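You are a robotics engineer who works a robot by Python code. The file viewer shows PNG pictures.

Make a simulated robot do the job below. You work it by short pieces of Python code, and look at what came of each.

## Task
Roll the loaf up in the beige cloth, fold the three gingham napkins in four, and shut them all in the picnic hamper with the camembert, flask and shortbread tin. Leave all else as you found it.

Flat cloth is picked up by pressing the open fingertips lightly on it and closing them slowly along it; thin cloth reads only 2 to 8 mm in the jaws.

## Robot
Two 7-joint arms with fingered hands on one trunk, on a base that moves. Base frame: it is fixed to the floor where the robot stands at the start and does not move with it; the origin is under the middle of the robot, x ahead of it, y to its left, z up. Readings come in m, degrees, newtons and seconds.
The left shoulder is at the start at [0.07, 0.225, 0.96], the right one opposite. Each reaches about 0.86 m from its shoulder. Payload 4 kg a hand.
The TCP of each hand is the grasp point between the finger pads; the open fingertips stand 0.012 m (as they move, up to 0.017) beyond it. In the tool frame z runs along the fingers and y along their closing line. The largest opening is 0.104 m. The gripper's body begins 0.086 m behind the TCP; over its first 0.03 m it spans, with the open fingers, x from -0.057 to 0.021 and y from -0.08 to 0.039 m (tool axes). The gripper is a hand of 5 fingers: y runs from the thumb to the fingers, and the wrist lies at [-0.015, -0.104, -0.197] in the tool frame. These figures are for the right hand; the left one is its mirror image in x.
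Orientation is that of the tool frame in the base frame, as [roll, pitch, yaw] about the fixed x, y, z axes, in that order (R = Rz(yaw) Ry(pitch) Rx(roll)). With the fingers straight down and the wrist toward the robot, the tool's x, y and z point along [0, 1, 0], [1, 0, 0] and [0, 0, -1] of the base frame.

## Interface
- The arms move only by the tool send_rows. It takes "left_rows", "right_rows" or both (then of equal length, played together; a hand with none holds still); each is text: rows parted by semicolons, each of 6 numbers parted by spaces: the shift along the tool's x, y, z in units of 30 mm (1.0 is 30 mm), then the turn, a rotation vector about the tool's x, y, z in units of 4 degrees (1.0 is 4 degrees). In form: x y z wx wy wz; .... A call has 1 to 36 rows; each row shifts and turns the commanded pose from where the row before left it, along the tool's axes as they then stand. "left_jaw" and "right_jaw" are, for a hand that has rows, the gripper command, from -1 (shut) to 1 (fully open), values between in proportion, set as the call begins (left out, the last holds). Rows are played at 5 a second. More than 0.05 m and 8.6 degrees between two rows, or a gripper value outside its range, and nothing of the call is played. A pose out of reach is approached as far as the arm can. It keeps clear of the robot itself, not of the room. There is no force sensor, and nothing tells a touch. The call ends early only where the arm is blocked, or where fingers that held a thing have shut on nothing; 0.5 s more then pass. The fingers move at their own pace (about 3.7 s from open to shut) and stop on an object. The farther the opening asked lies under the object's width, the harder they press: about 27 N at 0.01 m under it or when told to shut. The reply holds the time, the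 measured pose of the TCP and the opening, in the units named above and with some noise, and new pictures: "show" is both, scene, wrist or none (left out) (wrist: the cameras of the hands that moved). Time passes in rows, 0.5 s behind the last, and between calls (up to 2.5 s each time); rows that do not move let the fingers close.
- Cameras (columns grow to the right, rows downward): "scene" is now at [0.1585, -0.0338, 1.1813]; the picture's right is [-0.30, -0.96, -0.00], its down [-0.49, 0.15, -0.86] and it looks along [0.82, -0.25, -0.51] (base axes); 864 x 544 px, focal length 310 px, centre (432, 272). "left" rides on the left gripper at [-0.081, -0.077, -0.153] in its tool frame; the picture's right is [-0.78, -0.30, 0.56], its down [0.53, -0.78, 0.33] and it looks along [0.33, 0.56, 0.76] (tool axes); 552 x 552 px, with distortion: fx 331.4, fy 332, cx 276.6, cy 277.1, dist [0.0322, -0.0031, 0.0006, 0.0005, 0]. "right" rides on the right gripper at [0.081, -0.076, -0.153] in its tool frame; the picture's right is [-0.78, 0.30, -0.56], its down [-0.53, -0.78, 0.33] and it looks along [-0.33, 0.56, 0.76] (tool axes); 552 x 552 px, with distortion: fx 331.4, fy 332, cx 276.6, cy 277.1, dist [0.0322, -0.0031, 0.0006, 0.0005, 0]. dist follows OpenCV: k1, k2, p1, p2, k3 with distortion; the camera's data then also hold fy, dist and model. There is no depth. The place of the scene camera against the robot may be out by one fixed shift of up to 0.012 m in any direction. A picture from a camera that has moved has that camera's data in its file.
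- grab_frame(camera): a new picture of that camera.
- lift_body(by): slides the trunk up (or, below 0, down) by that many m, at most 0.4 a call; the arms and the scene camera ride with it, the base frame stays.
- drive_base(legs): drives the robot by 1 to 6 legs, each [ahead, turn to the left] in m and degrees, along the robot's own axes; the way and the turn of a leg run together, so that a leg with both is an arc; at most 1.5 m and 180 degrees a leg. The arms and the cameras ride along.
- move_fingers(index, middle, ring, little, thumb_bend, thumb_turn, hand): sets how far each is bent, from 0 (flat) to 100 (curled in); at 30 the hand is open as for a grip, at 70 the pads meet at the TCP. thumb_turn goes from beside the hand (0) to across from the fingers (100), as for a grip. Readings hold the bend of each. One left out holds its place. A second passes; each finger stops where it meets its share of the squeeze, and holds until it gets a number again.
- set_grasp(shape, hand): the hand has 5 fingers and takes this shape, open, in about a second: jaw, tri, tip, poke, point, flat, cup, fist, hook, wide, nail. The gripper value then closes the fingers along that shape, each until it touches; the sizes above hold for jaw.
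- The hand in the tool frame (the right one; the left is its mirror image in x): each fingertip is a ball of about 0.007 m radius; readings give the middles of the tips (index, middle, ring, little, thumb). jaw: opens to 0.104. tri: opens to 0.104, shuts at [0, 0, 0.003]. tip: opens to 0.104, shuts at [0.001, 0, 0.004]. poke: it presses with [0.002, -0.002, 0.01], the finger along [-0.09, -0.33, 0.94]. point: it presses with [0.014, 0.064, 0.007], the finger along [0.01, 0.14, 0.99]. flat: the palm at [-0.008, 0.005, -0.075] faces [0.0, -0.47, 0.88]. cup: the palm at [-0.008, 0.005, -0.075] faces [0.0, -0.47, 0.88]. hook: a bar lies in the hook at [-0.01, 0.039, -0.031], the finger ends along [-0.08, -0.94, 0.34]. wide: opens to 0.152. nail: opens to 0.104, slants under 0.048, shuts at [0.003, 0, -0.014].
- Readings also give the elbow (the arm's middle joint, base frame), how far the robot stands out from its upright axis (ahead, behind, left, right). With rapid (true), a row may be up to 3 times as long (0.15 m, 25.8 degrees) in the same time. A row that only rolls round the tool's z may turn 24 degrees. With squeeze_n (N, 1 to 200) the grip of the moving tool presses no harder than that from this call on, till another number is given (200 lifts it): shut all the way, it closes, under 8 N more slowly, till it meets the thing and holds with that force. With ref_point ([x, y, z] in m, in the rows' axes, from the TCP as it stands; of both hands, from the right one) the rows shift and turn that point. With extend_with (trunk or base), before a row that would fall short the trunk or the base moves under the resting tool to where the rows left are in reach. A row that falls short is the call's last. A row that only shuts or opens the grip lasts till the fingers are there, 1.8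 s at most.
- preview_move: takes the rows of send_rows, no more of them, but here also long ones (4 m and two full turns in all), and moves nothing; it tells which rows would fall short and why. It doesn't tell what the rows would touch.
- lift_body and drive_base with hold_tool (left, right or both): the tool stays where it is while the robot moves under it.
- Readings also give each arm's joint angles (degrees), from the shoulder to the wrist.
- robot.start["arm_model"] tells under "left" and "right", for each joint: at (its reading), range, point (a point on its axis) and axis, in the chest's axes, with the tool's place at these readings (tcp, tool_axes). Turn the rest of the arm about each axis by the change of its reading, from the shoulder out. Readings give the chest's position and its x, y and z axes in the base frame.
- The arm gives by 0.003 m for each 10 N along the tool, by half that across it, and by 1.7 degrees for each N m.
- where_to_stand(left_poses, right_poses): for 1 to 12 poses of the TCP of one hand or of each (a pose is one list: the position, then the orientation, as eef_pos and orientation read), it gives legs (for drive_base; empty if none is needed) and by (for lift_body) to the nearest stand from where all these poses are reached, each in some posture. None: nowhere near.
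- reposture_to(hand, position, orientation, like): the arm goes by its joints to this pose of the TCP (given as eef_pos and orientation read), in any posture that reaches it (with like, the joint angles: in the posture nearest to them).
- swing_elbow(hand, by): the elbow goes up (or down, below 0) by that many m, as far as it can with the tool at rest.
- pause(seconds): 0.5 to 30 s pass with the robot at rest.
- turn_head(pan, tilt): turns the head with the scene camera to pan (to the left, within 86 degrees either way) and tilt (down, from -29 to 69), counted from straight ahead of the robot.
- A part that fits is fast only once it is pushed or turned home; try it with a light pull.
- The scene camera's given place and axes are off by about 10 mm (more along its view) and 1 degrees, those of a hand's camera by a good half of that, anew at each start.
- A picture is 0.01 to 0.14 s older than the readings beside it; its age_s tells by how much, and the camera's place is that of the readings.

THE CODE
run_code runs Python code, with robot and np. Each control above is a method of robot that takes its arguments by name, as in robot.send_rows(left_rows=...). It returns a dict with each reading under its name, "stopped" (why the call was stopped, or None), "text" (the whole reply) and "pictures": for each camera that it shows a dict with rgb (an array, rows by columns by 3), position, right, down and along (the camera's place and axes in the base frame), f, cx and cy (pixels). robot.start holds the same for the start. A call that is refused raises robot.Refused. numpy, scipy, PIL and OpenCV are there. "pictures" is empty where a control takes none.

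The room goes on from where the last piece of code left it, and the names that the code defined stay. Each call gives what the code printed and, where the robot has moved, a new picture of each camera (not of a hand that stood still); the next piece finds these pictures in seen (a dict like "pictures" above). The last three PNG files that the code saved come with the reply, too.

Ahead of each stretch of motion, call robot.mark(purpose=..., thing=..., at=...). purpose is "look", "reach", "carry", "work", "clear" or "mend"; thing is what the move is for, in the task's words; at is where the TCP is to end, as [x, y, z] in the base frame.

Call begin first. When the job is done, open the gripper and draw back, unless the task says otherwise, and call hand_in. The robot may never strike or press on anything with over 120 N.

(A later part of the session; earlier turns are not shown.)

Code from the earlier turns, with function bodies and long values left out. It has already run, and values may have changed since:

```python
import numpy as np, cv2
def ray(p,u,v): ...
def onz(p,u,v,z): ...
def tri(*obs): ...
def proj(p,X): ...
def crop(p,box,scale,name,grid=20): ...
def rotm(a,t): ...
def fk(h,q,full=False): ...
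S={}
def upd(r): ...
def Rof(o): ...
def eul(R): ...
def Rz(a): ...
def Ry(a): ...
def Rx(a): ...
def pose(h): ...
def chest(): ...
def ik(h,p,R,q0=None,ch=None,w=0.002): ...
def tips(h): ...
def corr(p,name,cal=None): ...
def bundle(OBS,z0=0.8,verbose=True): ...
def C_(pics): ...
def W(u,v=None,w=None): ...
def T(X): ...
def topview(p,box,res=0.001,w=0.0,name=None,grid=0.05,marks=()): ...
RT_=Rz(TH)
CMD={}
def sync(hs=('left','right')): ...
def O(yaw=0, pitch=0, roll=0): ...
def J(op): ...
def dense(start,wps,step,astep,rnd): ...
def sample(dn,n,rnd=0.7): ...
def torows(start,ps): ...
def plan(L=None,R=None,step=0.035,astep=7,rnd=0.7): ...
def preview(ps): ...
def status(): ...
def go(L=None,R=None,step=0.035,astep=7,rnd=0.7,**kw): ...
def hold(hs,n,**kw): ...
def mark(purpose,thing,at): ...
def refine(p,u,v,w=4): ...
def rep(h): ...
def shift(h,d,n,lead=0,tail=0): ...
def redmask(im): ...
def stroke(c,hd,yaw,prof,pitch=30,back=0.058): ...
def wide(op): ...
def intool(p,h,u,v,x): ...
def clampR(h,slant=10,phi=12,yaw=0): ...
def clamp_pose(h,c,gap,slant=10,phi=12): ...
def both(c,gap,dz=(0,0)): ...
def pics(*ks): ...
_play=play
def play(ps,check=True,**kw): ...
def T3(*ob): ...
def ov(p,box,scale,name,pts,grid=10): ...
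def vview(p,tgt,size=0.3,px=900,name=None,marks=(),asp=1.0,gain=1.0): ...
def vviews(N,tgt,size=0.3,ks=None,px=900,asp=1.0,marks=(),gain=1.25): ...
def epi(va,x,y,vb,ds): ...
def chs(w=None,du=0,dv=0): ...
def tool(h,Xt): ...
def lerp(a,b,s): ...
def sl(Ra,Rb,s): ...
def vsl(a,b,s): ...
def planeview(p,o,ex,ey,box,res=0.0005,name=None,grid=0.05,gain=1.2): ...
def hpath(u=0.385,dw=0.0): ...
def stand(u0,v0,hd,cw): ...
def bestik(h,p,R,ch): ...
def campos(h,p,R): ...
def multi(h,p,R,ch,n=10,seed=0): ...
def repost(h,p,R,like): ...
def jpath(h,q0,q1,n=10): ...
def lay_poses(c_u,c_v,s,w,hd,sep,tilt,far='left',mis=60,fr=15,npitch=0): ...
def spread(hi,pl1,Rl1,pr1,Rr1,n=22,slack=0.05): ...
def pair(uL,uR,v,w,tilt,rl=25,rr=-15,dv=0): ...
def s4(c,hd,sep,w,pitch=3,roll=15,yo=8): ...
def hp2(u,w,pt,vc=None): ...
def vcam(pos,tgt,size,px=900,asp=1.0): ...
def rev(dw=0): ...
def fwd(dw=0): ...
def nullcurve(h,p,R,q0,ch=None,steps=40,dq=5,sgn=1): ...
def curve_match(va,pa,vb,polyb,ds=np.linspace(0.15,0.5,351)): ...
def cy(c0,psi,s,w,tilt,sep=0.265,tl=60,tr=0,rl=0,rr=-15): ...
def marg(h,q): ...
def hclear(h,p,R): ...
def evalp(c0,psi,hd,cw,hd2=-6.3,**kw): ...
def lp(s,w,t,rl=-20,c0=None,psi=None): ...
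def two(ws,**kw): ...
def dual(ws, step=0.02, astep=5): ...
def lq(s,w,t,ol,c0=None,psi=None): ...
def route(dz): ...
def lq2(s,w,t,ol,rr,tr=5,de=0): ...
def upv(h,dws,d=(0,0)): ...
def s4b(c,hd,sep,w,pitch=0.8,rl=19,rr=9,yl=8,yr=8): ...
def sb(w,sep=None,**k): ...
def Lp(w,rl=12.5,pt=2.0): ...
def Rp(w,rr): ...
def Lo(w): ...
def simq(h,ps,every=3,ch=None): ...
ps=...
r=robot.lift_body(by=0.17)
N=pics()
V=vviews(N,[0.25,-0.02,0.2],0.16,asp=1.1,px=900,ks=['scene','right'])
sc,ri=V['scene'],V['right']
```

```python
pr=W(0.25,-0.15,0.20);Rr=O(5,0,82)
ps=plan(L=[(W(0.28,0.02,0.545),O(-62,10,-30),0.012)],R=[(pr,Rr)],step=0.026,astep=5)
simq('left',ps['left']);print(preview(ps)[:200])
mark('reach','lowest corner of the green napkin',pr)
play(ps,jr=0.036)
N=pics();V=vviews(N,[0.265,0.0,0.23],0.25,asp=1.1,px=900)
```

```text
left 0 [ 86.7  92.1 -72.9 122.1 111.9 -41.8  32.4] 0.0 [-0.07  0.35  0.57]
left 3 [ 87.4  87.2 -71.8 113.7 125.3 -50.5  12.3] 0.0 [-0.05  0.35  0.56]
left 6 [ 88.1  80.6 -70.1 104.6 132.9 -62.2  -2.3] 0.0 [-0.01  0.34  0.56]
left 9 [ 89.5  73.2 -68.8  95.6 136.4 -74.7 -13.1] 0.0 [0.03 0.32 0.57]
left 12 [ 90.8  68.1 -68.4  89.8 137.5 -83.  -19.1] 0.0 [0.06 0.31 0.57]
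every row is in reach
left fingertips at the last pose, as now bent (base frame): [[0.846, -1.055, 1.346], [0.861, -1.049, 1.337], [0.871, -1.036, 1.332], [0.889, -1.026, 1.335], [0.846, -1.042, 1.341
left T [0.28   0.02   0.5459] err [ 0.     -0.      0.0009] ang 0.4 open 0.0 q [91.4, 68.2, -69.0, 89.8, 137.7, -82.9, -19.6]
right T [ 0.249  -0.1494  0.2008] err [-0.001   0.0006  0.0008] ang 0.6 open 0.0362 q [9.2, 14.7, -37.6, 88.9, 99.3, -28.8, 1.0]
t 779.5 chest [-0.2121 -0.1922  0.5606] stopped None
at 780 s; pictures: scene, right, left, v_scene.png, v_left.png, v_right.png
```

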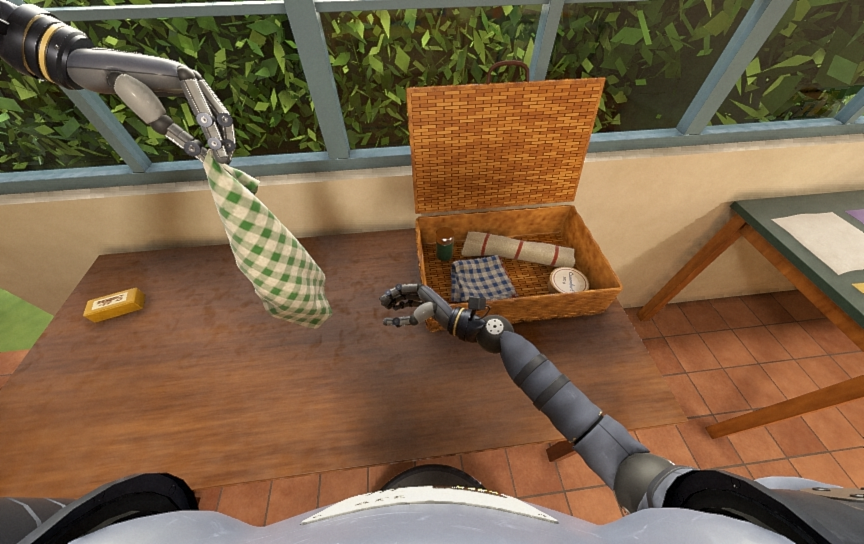

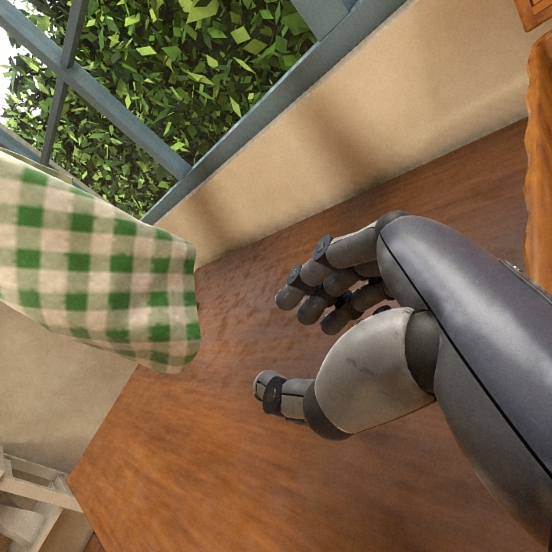

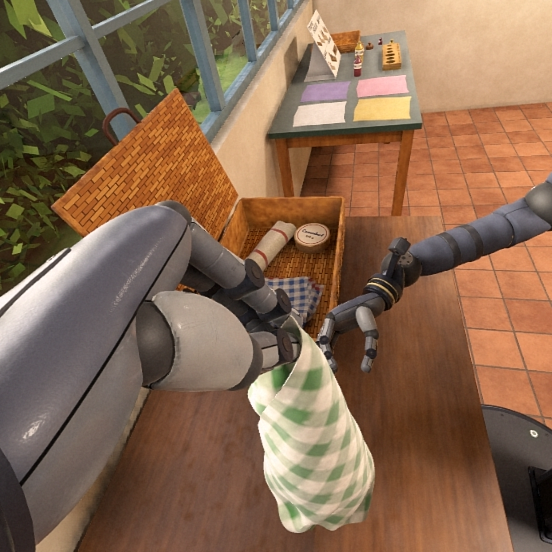

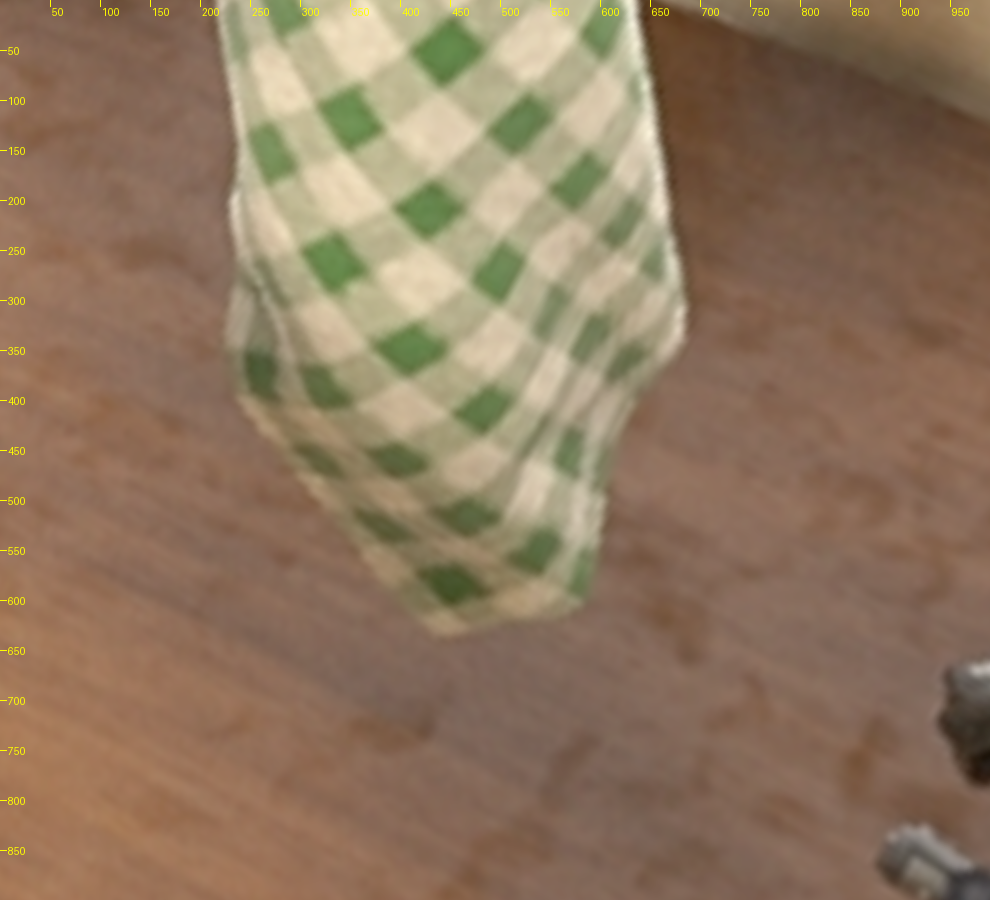

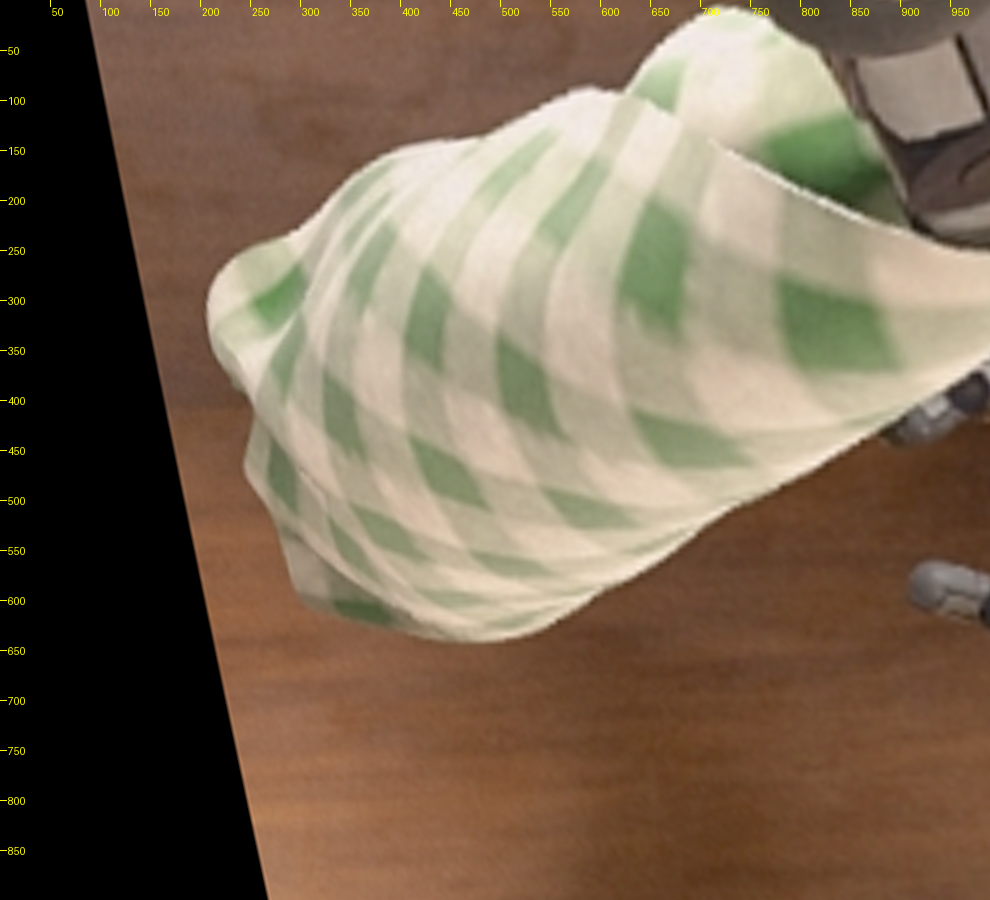

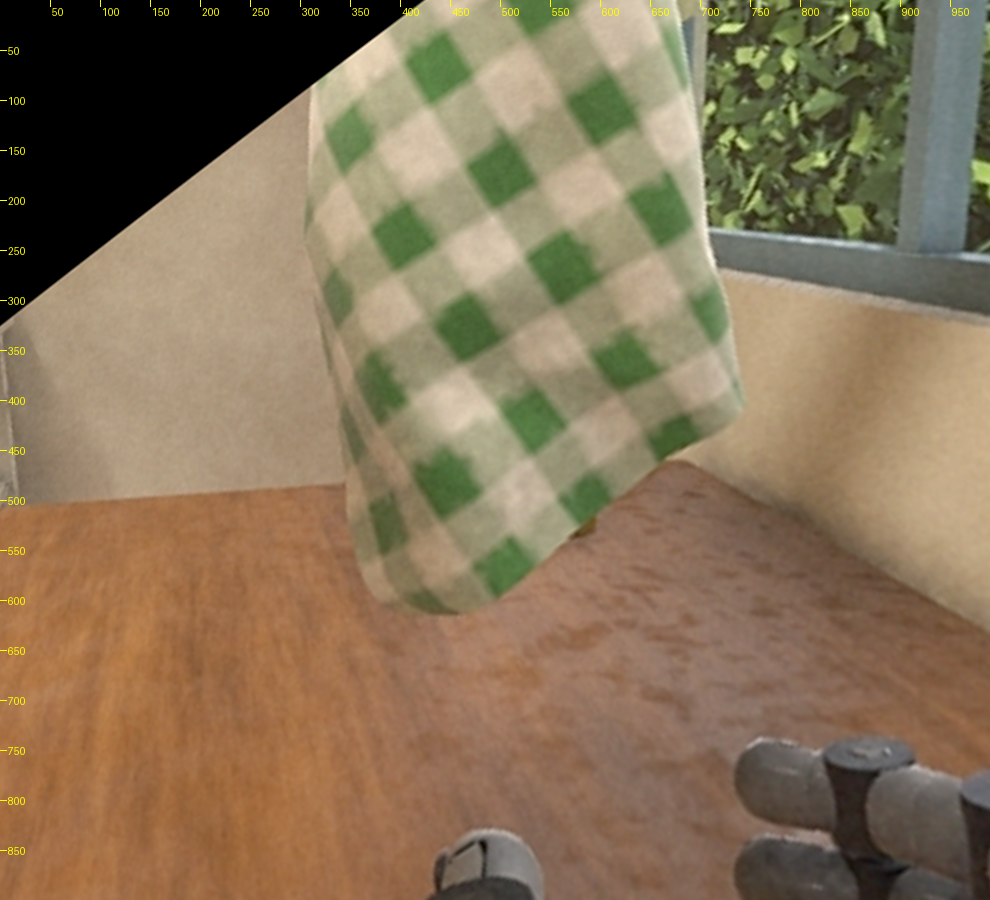

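```python
p,R=CMD['left']
zs=[0.05,-0.09,0.05,-0.09,0.03,0,0]
mark('work','green gingham napkin',p)
r=_play({'left':[(p+np.array([0,0,z]),R) for z in zs]},rapid=True)
N=pics();V=vviews(N,[0.265,0.0,0.23],0.3,asp=1.1,px=900)
```

```text
left T [0.281  0.0212 0.5459] err [0.001  0.0012 0.0009] ang 0.3 open 0.0 q [90.8, 68.1, -68.1, 89.7, 137.4, -83.0, -19.3]
right T [ 0.2495 -0.1485  0.2007] err [-0.0005  0.0015  0.0007] ang 0.4 open 0.0362 q [9.3, 14.8, -37.7, 88.9, 99.1, -28.6, 1.2]
t 782.0 chest [-0.2116 -0.1911  0.5606] stopped None
at 783 s; pictures: scene, v_scene.png, v_left.png, v_right.png
```

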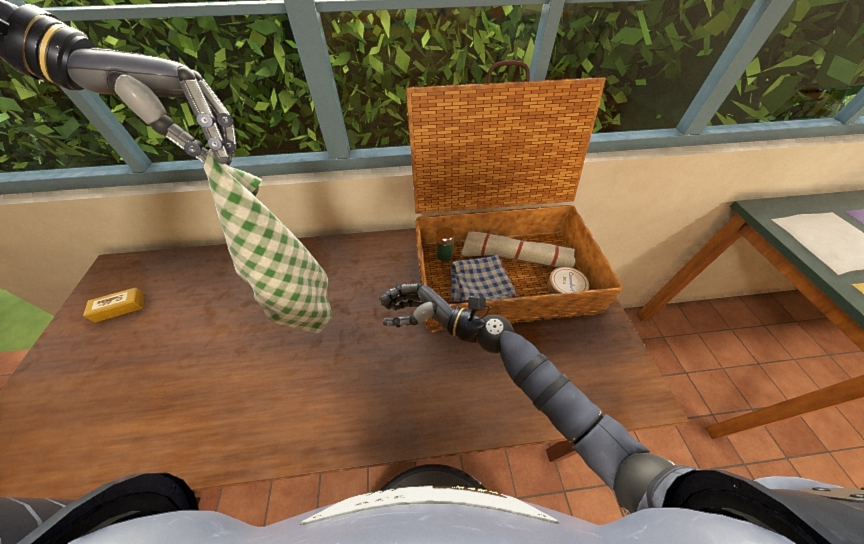

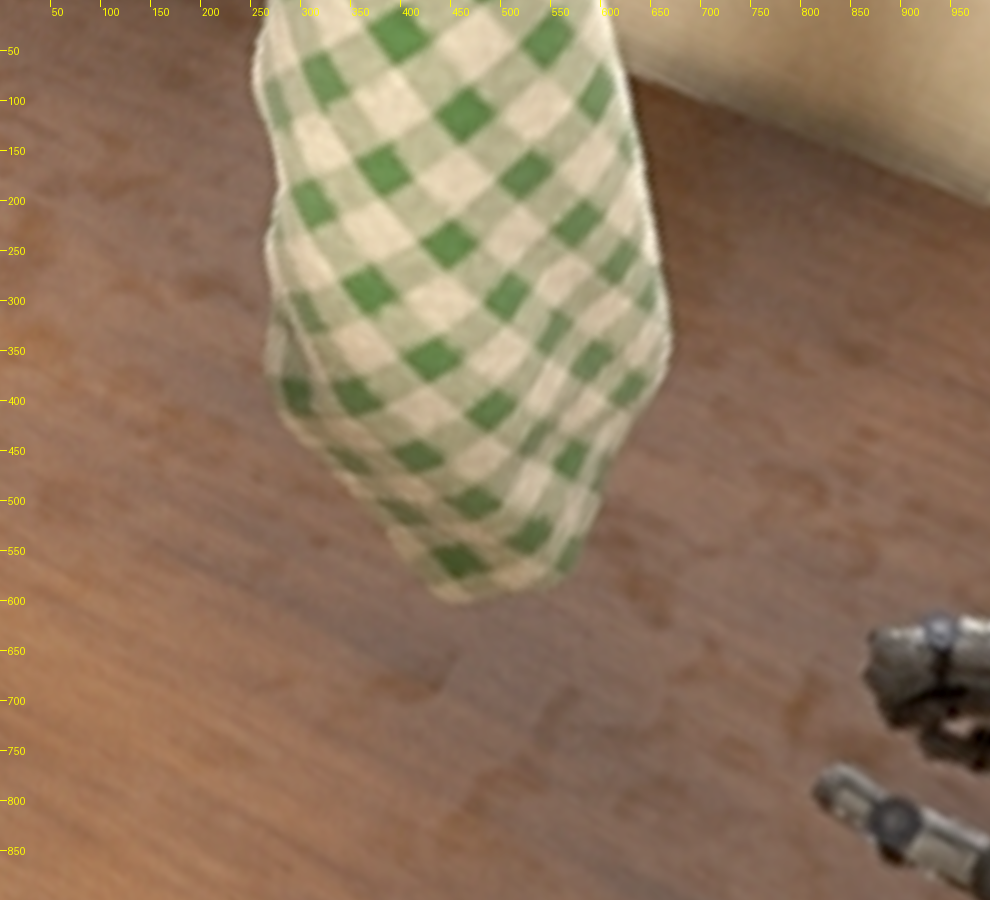

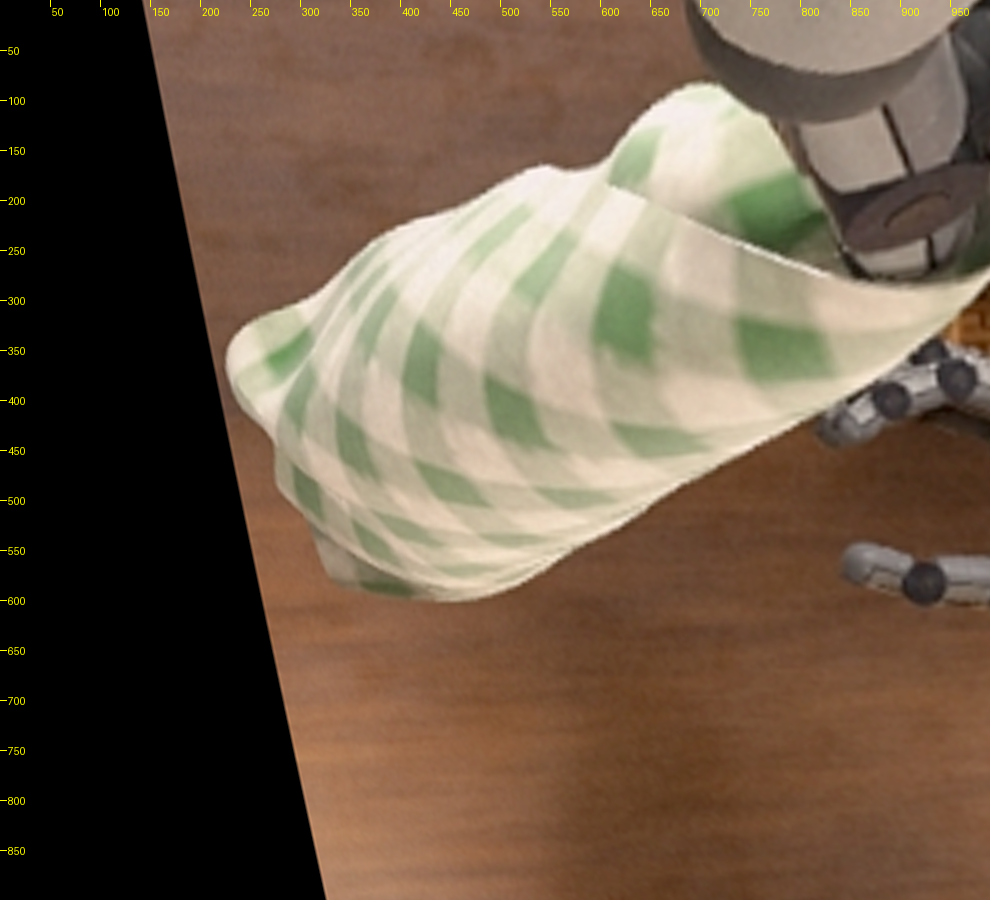

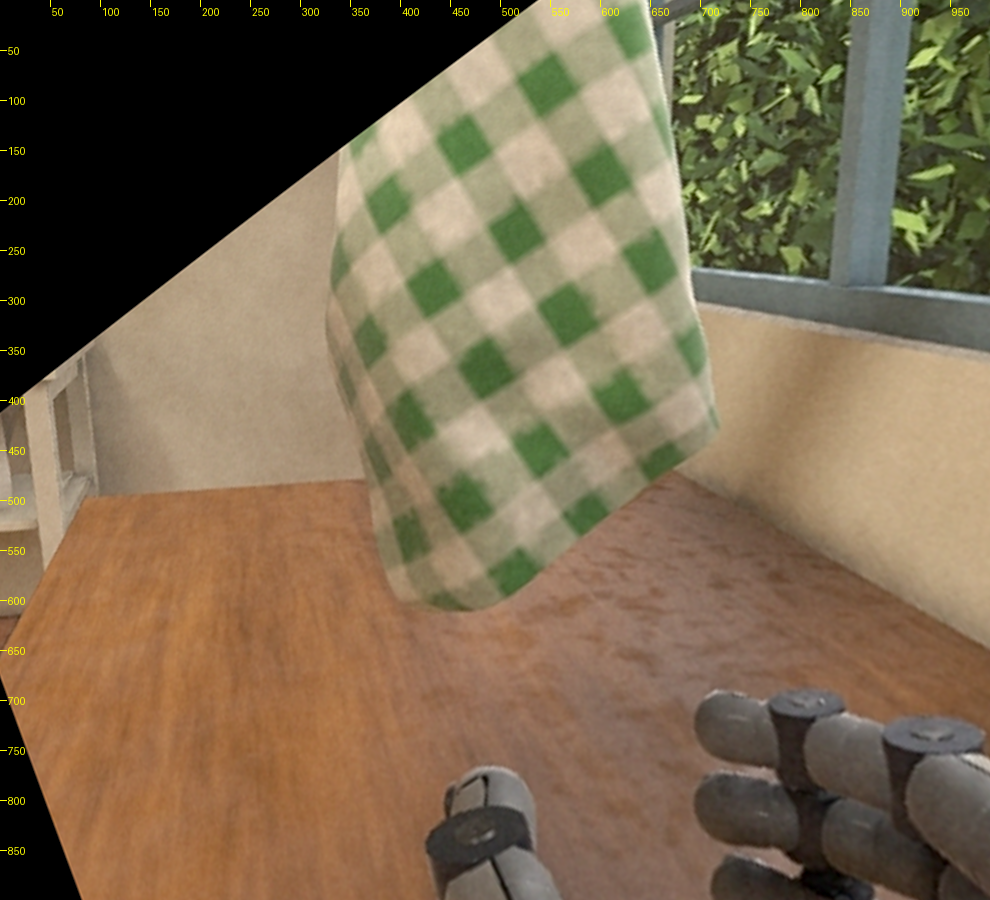

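```python
N=pics();V=vviews(N,[0.25,-0.005,0.205],0.12,asp=1.1,px=900,ks=['scene','right'])
```

```text
at 785 s; pictures: v_scene.png, v_right.png
```

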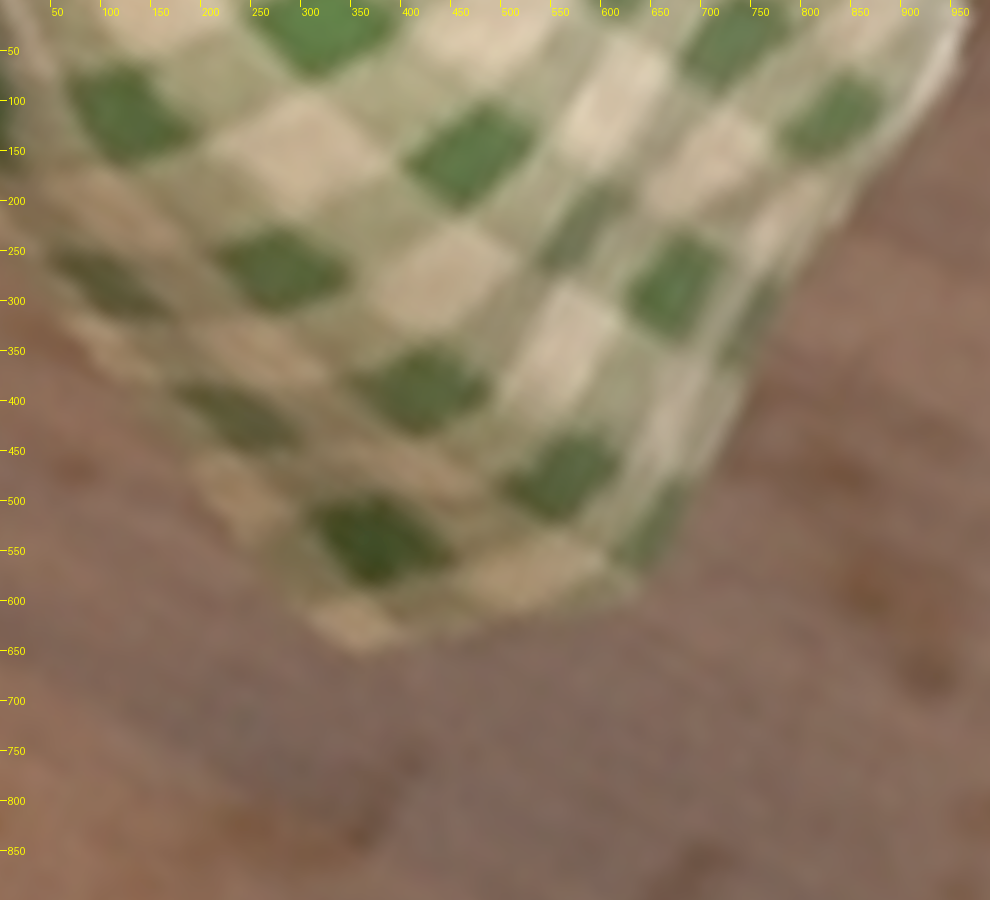

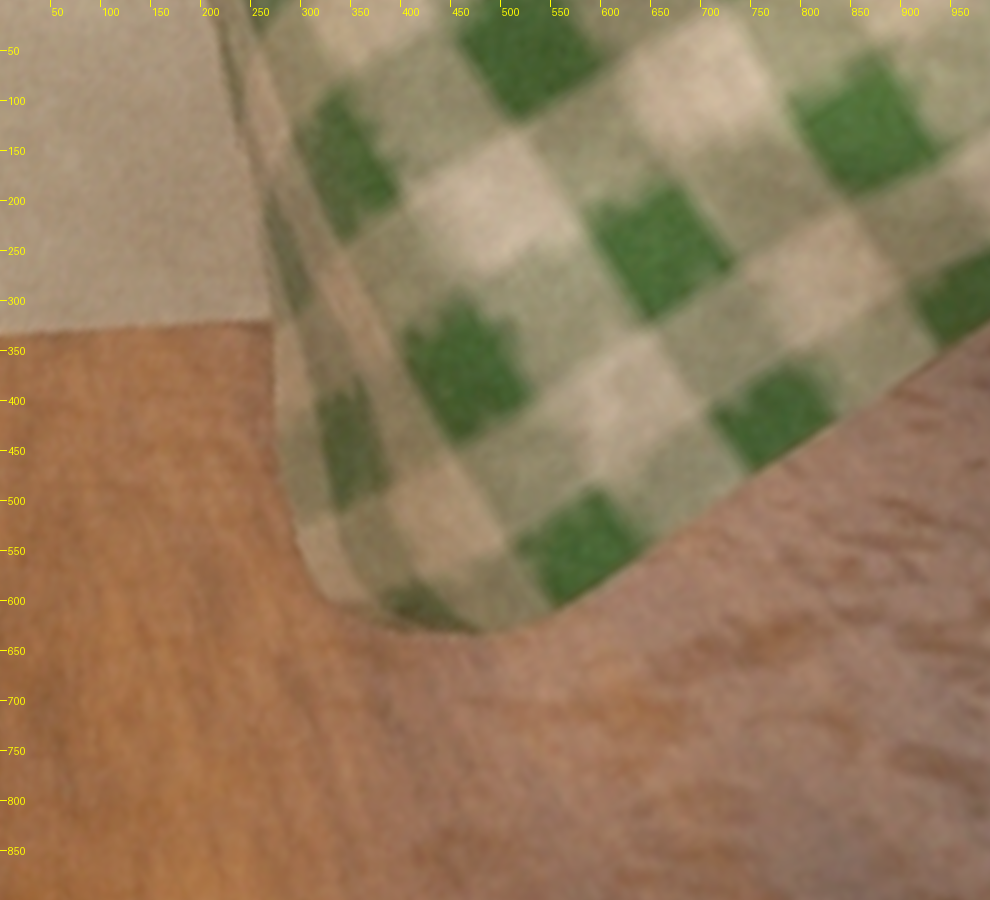

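```python
sc,ri=V['scene'],V['right']
for n,a,b in [('sq0',(375,542),(350,445)),('r1',(560,478),(465,365)),('r2',(655,528),(578,548)),('r3',(752,320),(775,415)),('in1',(420,392),(345,165)),('l1',(238,418),(288,260)),('tip',(355,653),(325,600)),('x',(672,288),(660,252))]:
    print(n,T3((sc,)+a,(ri,)+b))
print(epi(ri,440,633,sc,[0.29,0.3,0.31,0.32]))
```

```text
sq0 (array([0.2307, 0.0016, 0.2044]), [0.001, 0.001])
r1 (array([ 0.2417, -0.0202,  0.221 ]), [0.0012, 0.0012])
r2 (array([ 0.2549, -0.0274,  0.1984]), [0.001, 0.001])
r3 (array([ 0.2807, -0.0272,  0.2144]), [0.0006, 0.0006])
in1 (array([ 0.2295, -0.0066,  0.2442]), [0.001, 0.001])
l1 (array([0.2254, 0.0186, 0.2262]), [0.0008, 0.0008])
tip (array([0.227 , 0.0031, 0.1816]), [0.001, 0.001])
x (array([ 0.2662, -0.0226,  0.2349]), [0.0009, 0.0009])
[([0.238, -0.029, 0.19], [605.0, 656.0]), ([0.239, -0.02, 0.186], [552.0, 635.0]), ([0.241, -0.011, 0.182], [501.0, 614.0]), ([0.243, -0.002, 0.178], [450.0, 594.0])]
at 785 s; pictures: none, as the robot has not moved
```

```python
Rr=O(32,0,92);P=W(0.243,-0.008,0.191)
pre=P-Rr[:,2]*0.06+np.array([0,0,-0.006])
ps=plan(R=[(pre,Rr,0.022),(P,Rr,0.012)],astep=5,rnd=0.4)
print(preview(ps)[:100],hclear('right',pre,Rr))
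mark('reach','lowest corner of the green napkin',P)
play(ps,jr=0.042)
N=pics();V=vviews(N,[0.245,-0.008,0.2],0.12,asp=1.1,px=800,ks=['scene','right'])
```

```text
every row is in reach
right fingertips at the last pose, as now bent (base frame): [[0.833, -1.059,  3.9966942170927e-05
left T [0.2801 0.0197 0.5455] err [ 0.0001 -0.0003  0.0005] ang 0.4 open 0.0 q [90.7, 68.1, -68.1, 89.9, 137.4, -82.9, -19.3]
right T [ 0.2425 -0.007   0.1929] err [-0.0005  0.001   0.0019] ang 0.2 open 0.0418 q [32.2, -6.9, -52.6, 43.5, 130.2, -53.1, -24.6]
t 788.2 chest [-0.212  -0.1923  0.5604] stopped None
at 788 s; pictures: scene, right, v_scene.png, v_right.png
```

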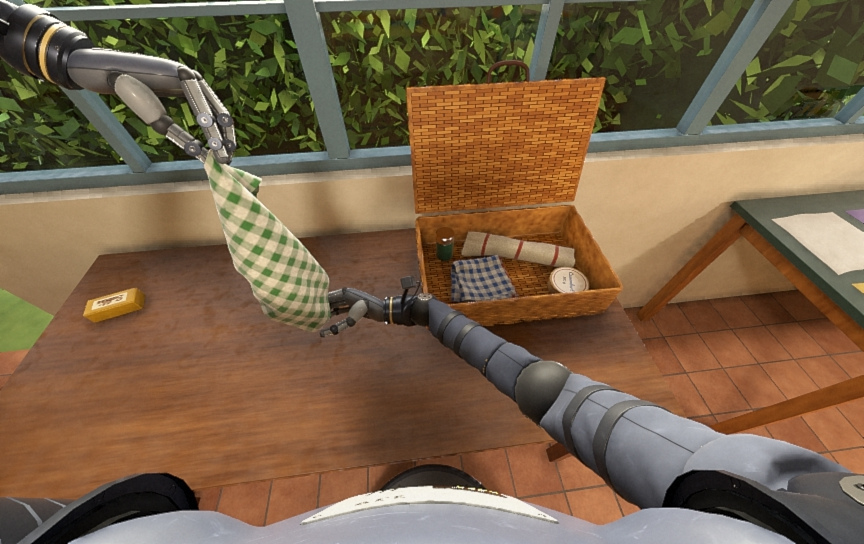

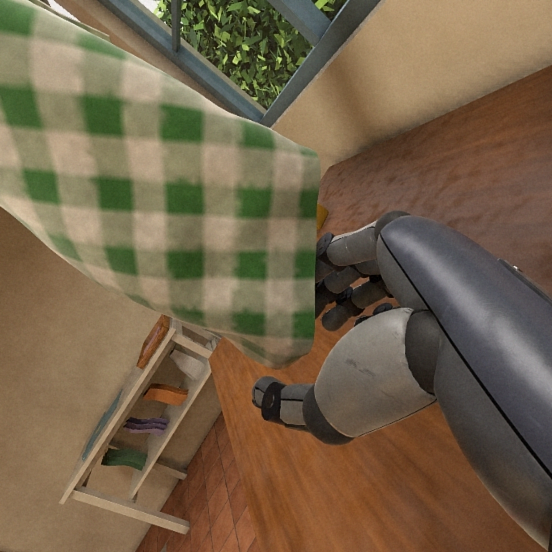

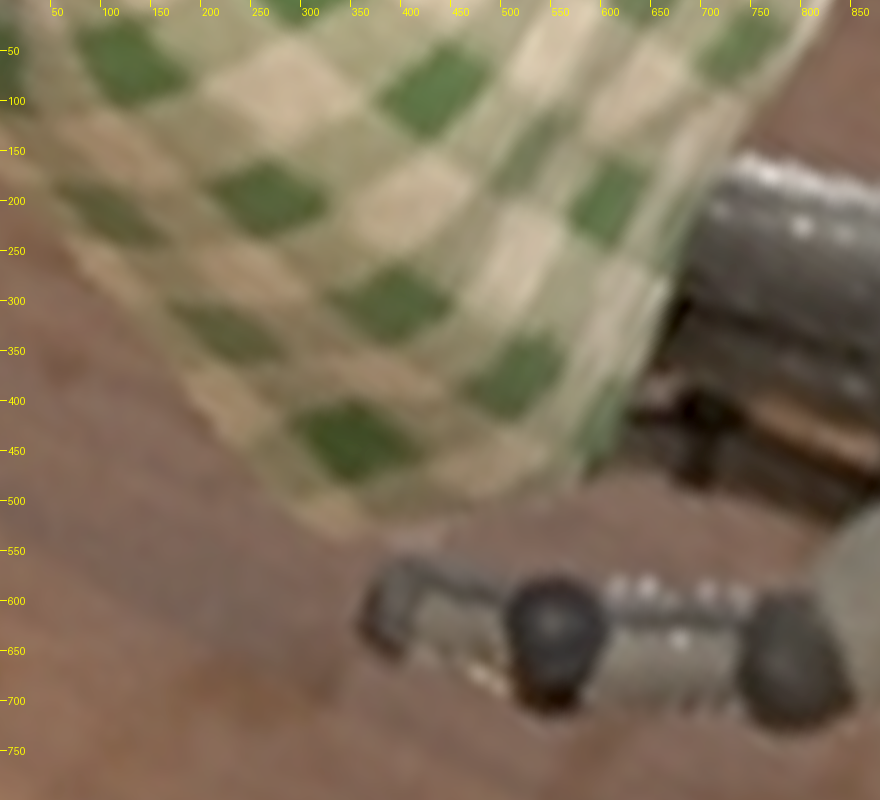

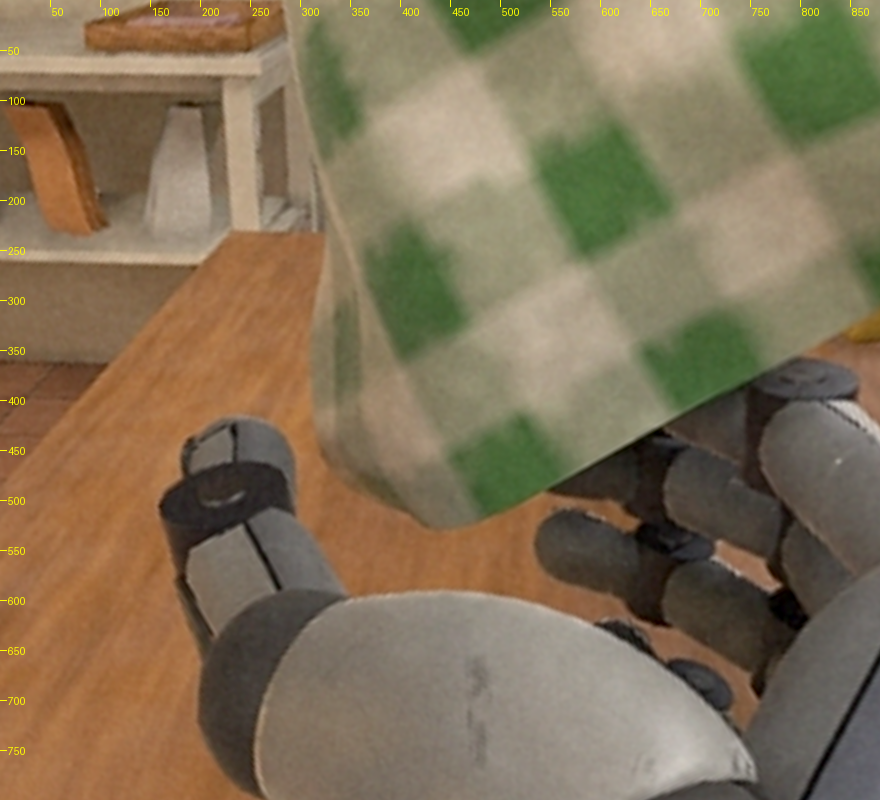

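```python
p,R=CMD['right'];p1=p+RT_@np.array([-0.003,0.0,0.002])
play({'right':[(p1,R)]*8},jr=0,sq=14)
N=pics();V=vviews(N,[0.245,-0.008,0.2],0.12,asp=1.1,px=800,ks=['scene','right'])
```

```text
left T [0.2801 0.0197 0.5456] err [ 0.0001 -0.0003  0.0006] ang 0.4 open 0.0 q [90.8, 68.1, -68.1, 89.8, 137.4, -83.0, -19.2]
right T [ 0.239  -0.007   0.1952] err [-0.001   0.001   0.0022] ang 0.3 open 0.0 q [32.1, -5.6, -54.7, 45.9, 131.9, -51.5, -24.1]
t 790.3 chest [-0.212  -0.1924  0.5595] stopped None
at 791 s; pictures: scene, right, v_scene.png, v_right.png
```

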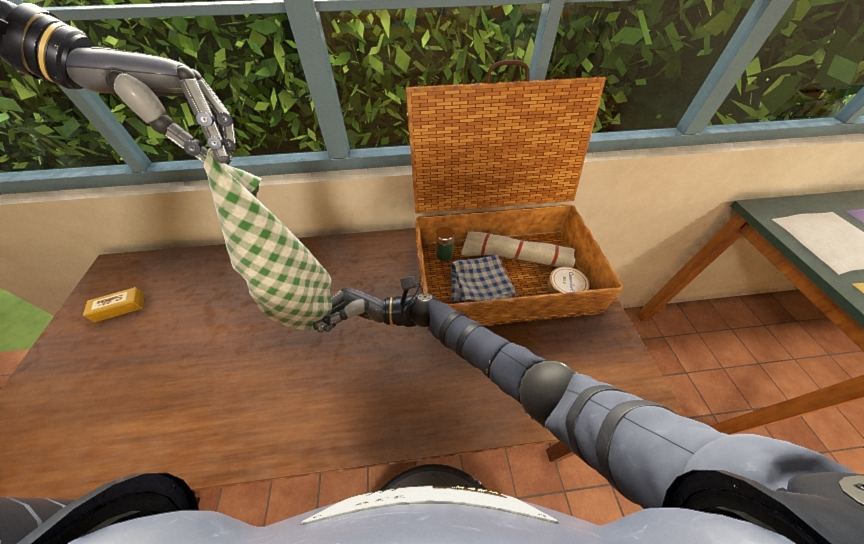

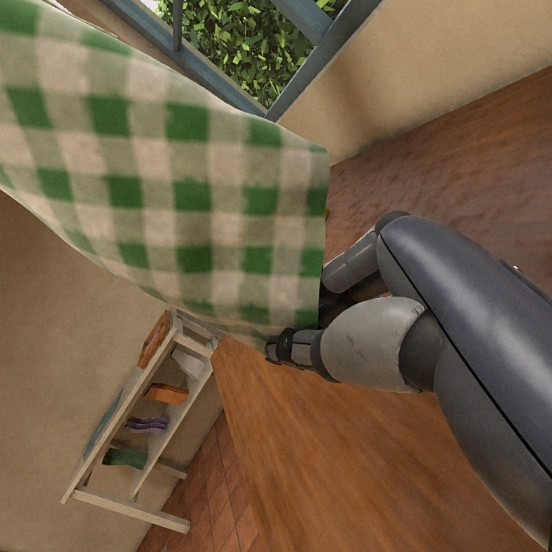

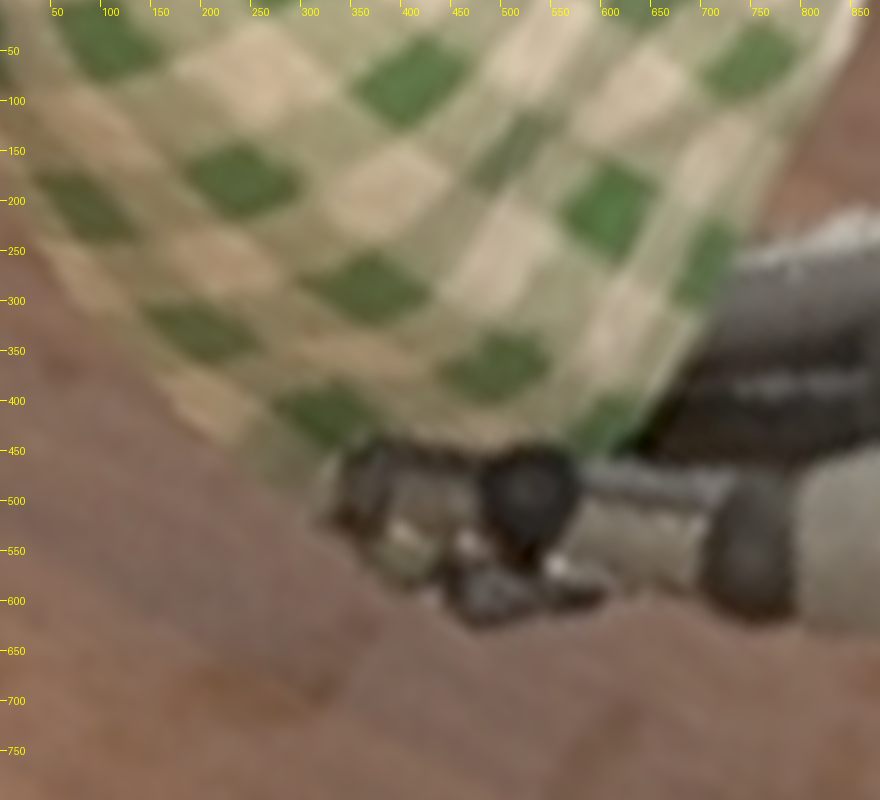

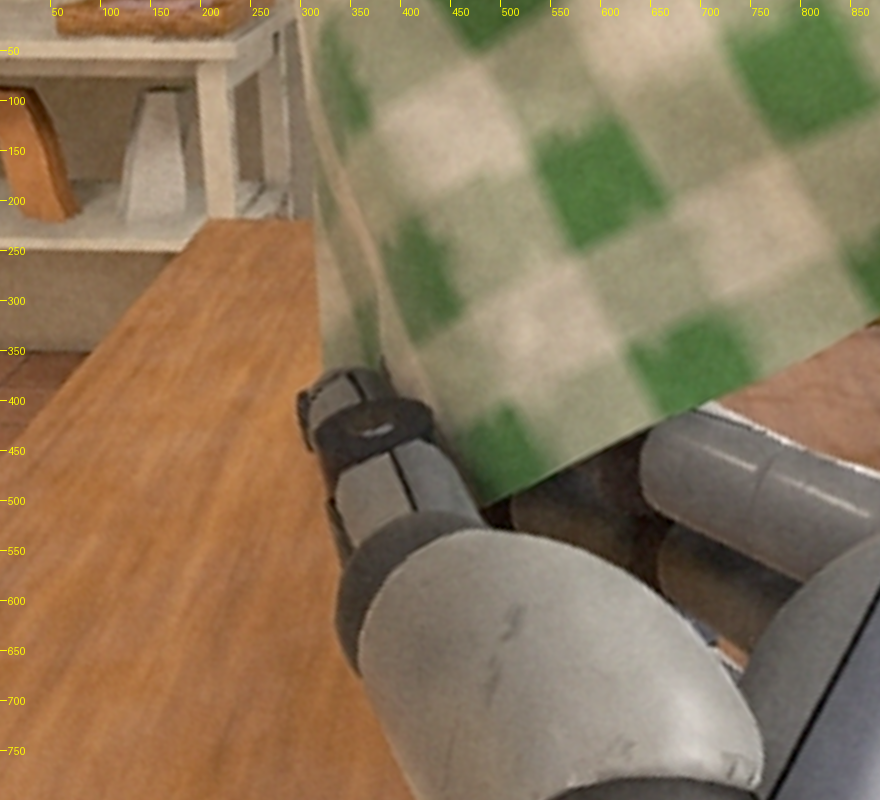

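```python
ps=spread('left',W(0.28,0.16,0.35),O(-35,10,-45),W(0.275,-0.10,0.46),O(15,0,10),n=17,slack=0.04)
simq('left',ps['left'],4);simq('right',ps['right'],4)
print(preview(ps)[:200])
mark('work','green gingham napkin',W(0.275,-0.10,0.46))
play(ps)
N=pics();V=vviews(N,[0.275,0.02,0.33],0.4,asp=1.2,px=900)
```

```text
left 0 [ 90.   69.  -68.4  90.  137.7 -82.5 -19.5] 0.0 [0.05 0.31 0.57]
left 4 [ 84.2  75.1 -70.2  91.  140.  -78.1 -23.9] 0.0 [0.02 0.32 0.56]
left 8 [ 76.5  81.4 -73.8  89.5 145.  -72.8 -31.5] 0.0 [-0.02  0.34  0.55]
left 12 [ 69.5  84.5 -78.   84.8 151.9 -69.1 -40. ] 0.0 [-0.03  0.34  0.54]
left 16 [ 65.2  84.8 -80.6  80.3 157.3 -67.8 -45.4] 0.0 [-0.04  0.34  0.54]
right 0 [ 31.7  -1.8 -55.9  51.3 130.3 -48.9 -21.7] 0.0 [ 0.02 -0.42  0.28]
right 4 [ 39.   21.4 -67.6  82.3 115.9 -33.    2.4] 0.0 [ 0.02 -0.55  0.32]
right 8 [ 61.   35.  -77.6 107.2  74.4 -37.2  54.1] 0.0 [ 0.06 -0.62  0.43]
right 12 [ 82.   23.4 -77.4 111.   63.3 -66.1  73.7] 0.0 [ 0.13 -0.57  0.52]
right 16 [ 95.3   6.6 -79.1  99.9  64.4 -80.7  76.2] 0.0 [ 0.16 -0.48  0.59]
every row is in reach
left fingertips at the last pose, as now bent (base frame): [[0.839, -0.918, 1.153], [0.847, -0.908, 1.14], [0.85, -0.893, 1.131], [0.863, -0.876, 1.129], [0.831, -0.907, 1.146]]
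left T [0.2811 0.1586 0.3509] err [ 0.0011 -0.0014  0.0009] ang 0.3 open 0.0 q [61.9, 84.7, -76.9, 80.4, 156.9, -67.7, -45.3]
right T [ 0.2745 -0.1004  0.4622] err [-0.0005 -0.0004  0.0022] ang 0.4 open 0.0 q [105.6, 7.8, -89.5, 99.9, 72.2, -70.4, 80.0]
t 795.9 chest [-0.2122 -0.1929  0.5599] stopped None
at 796 s; pictures: scene, right, left, v_scene.png, v_left.png, v_right.png
```

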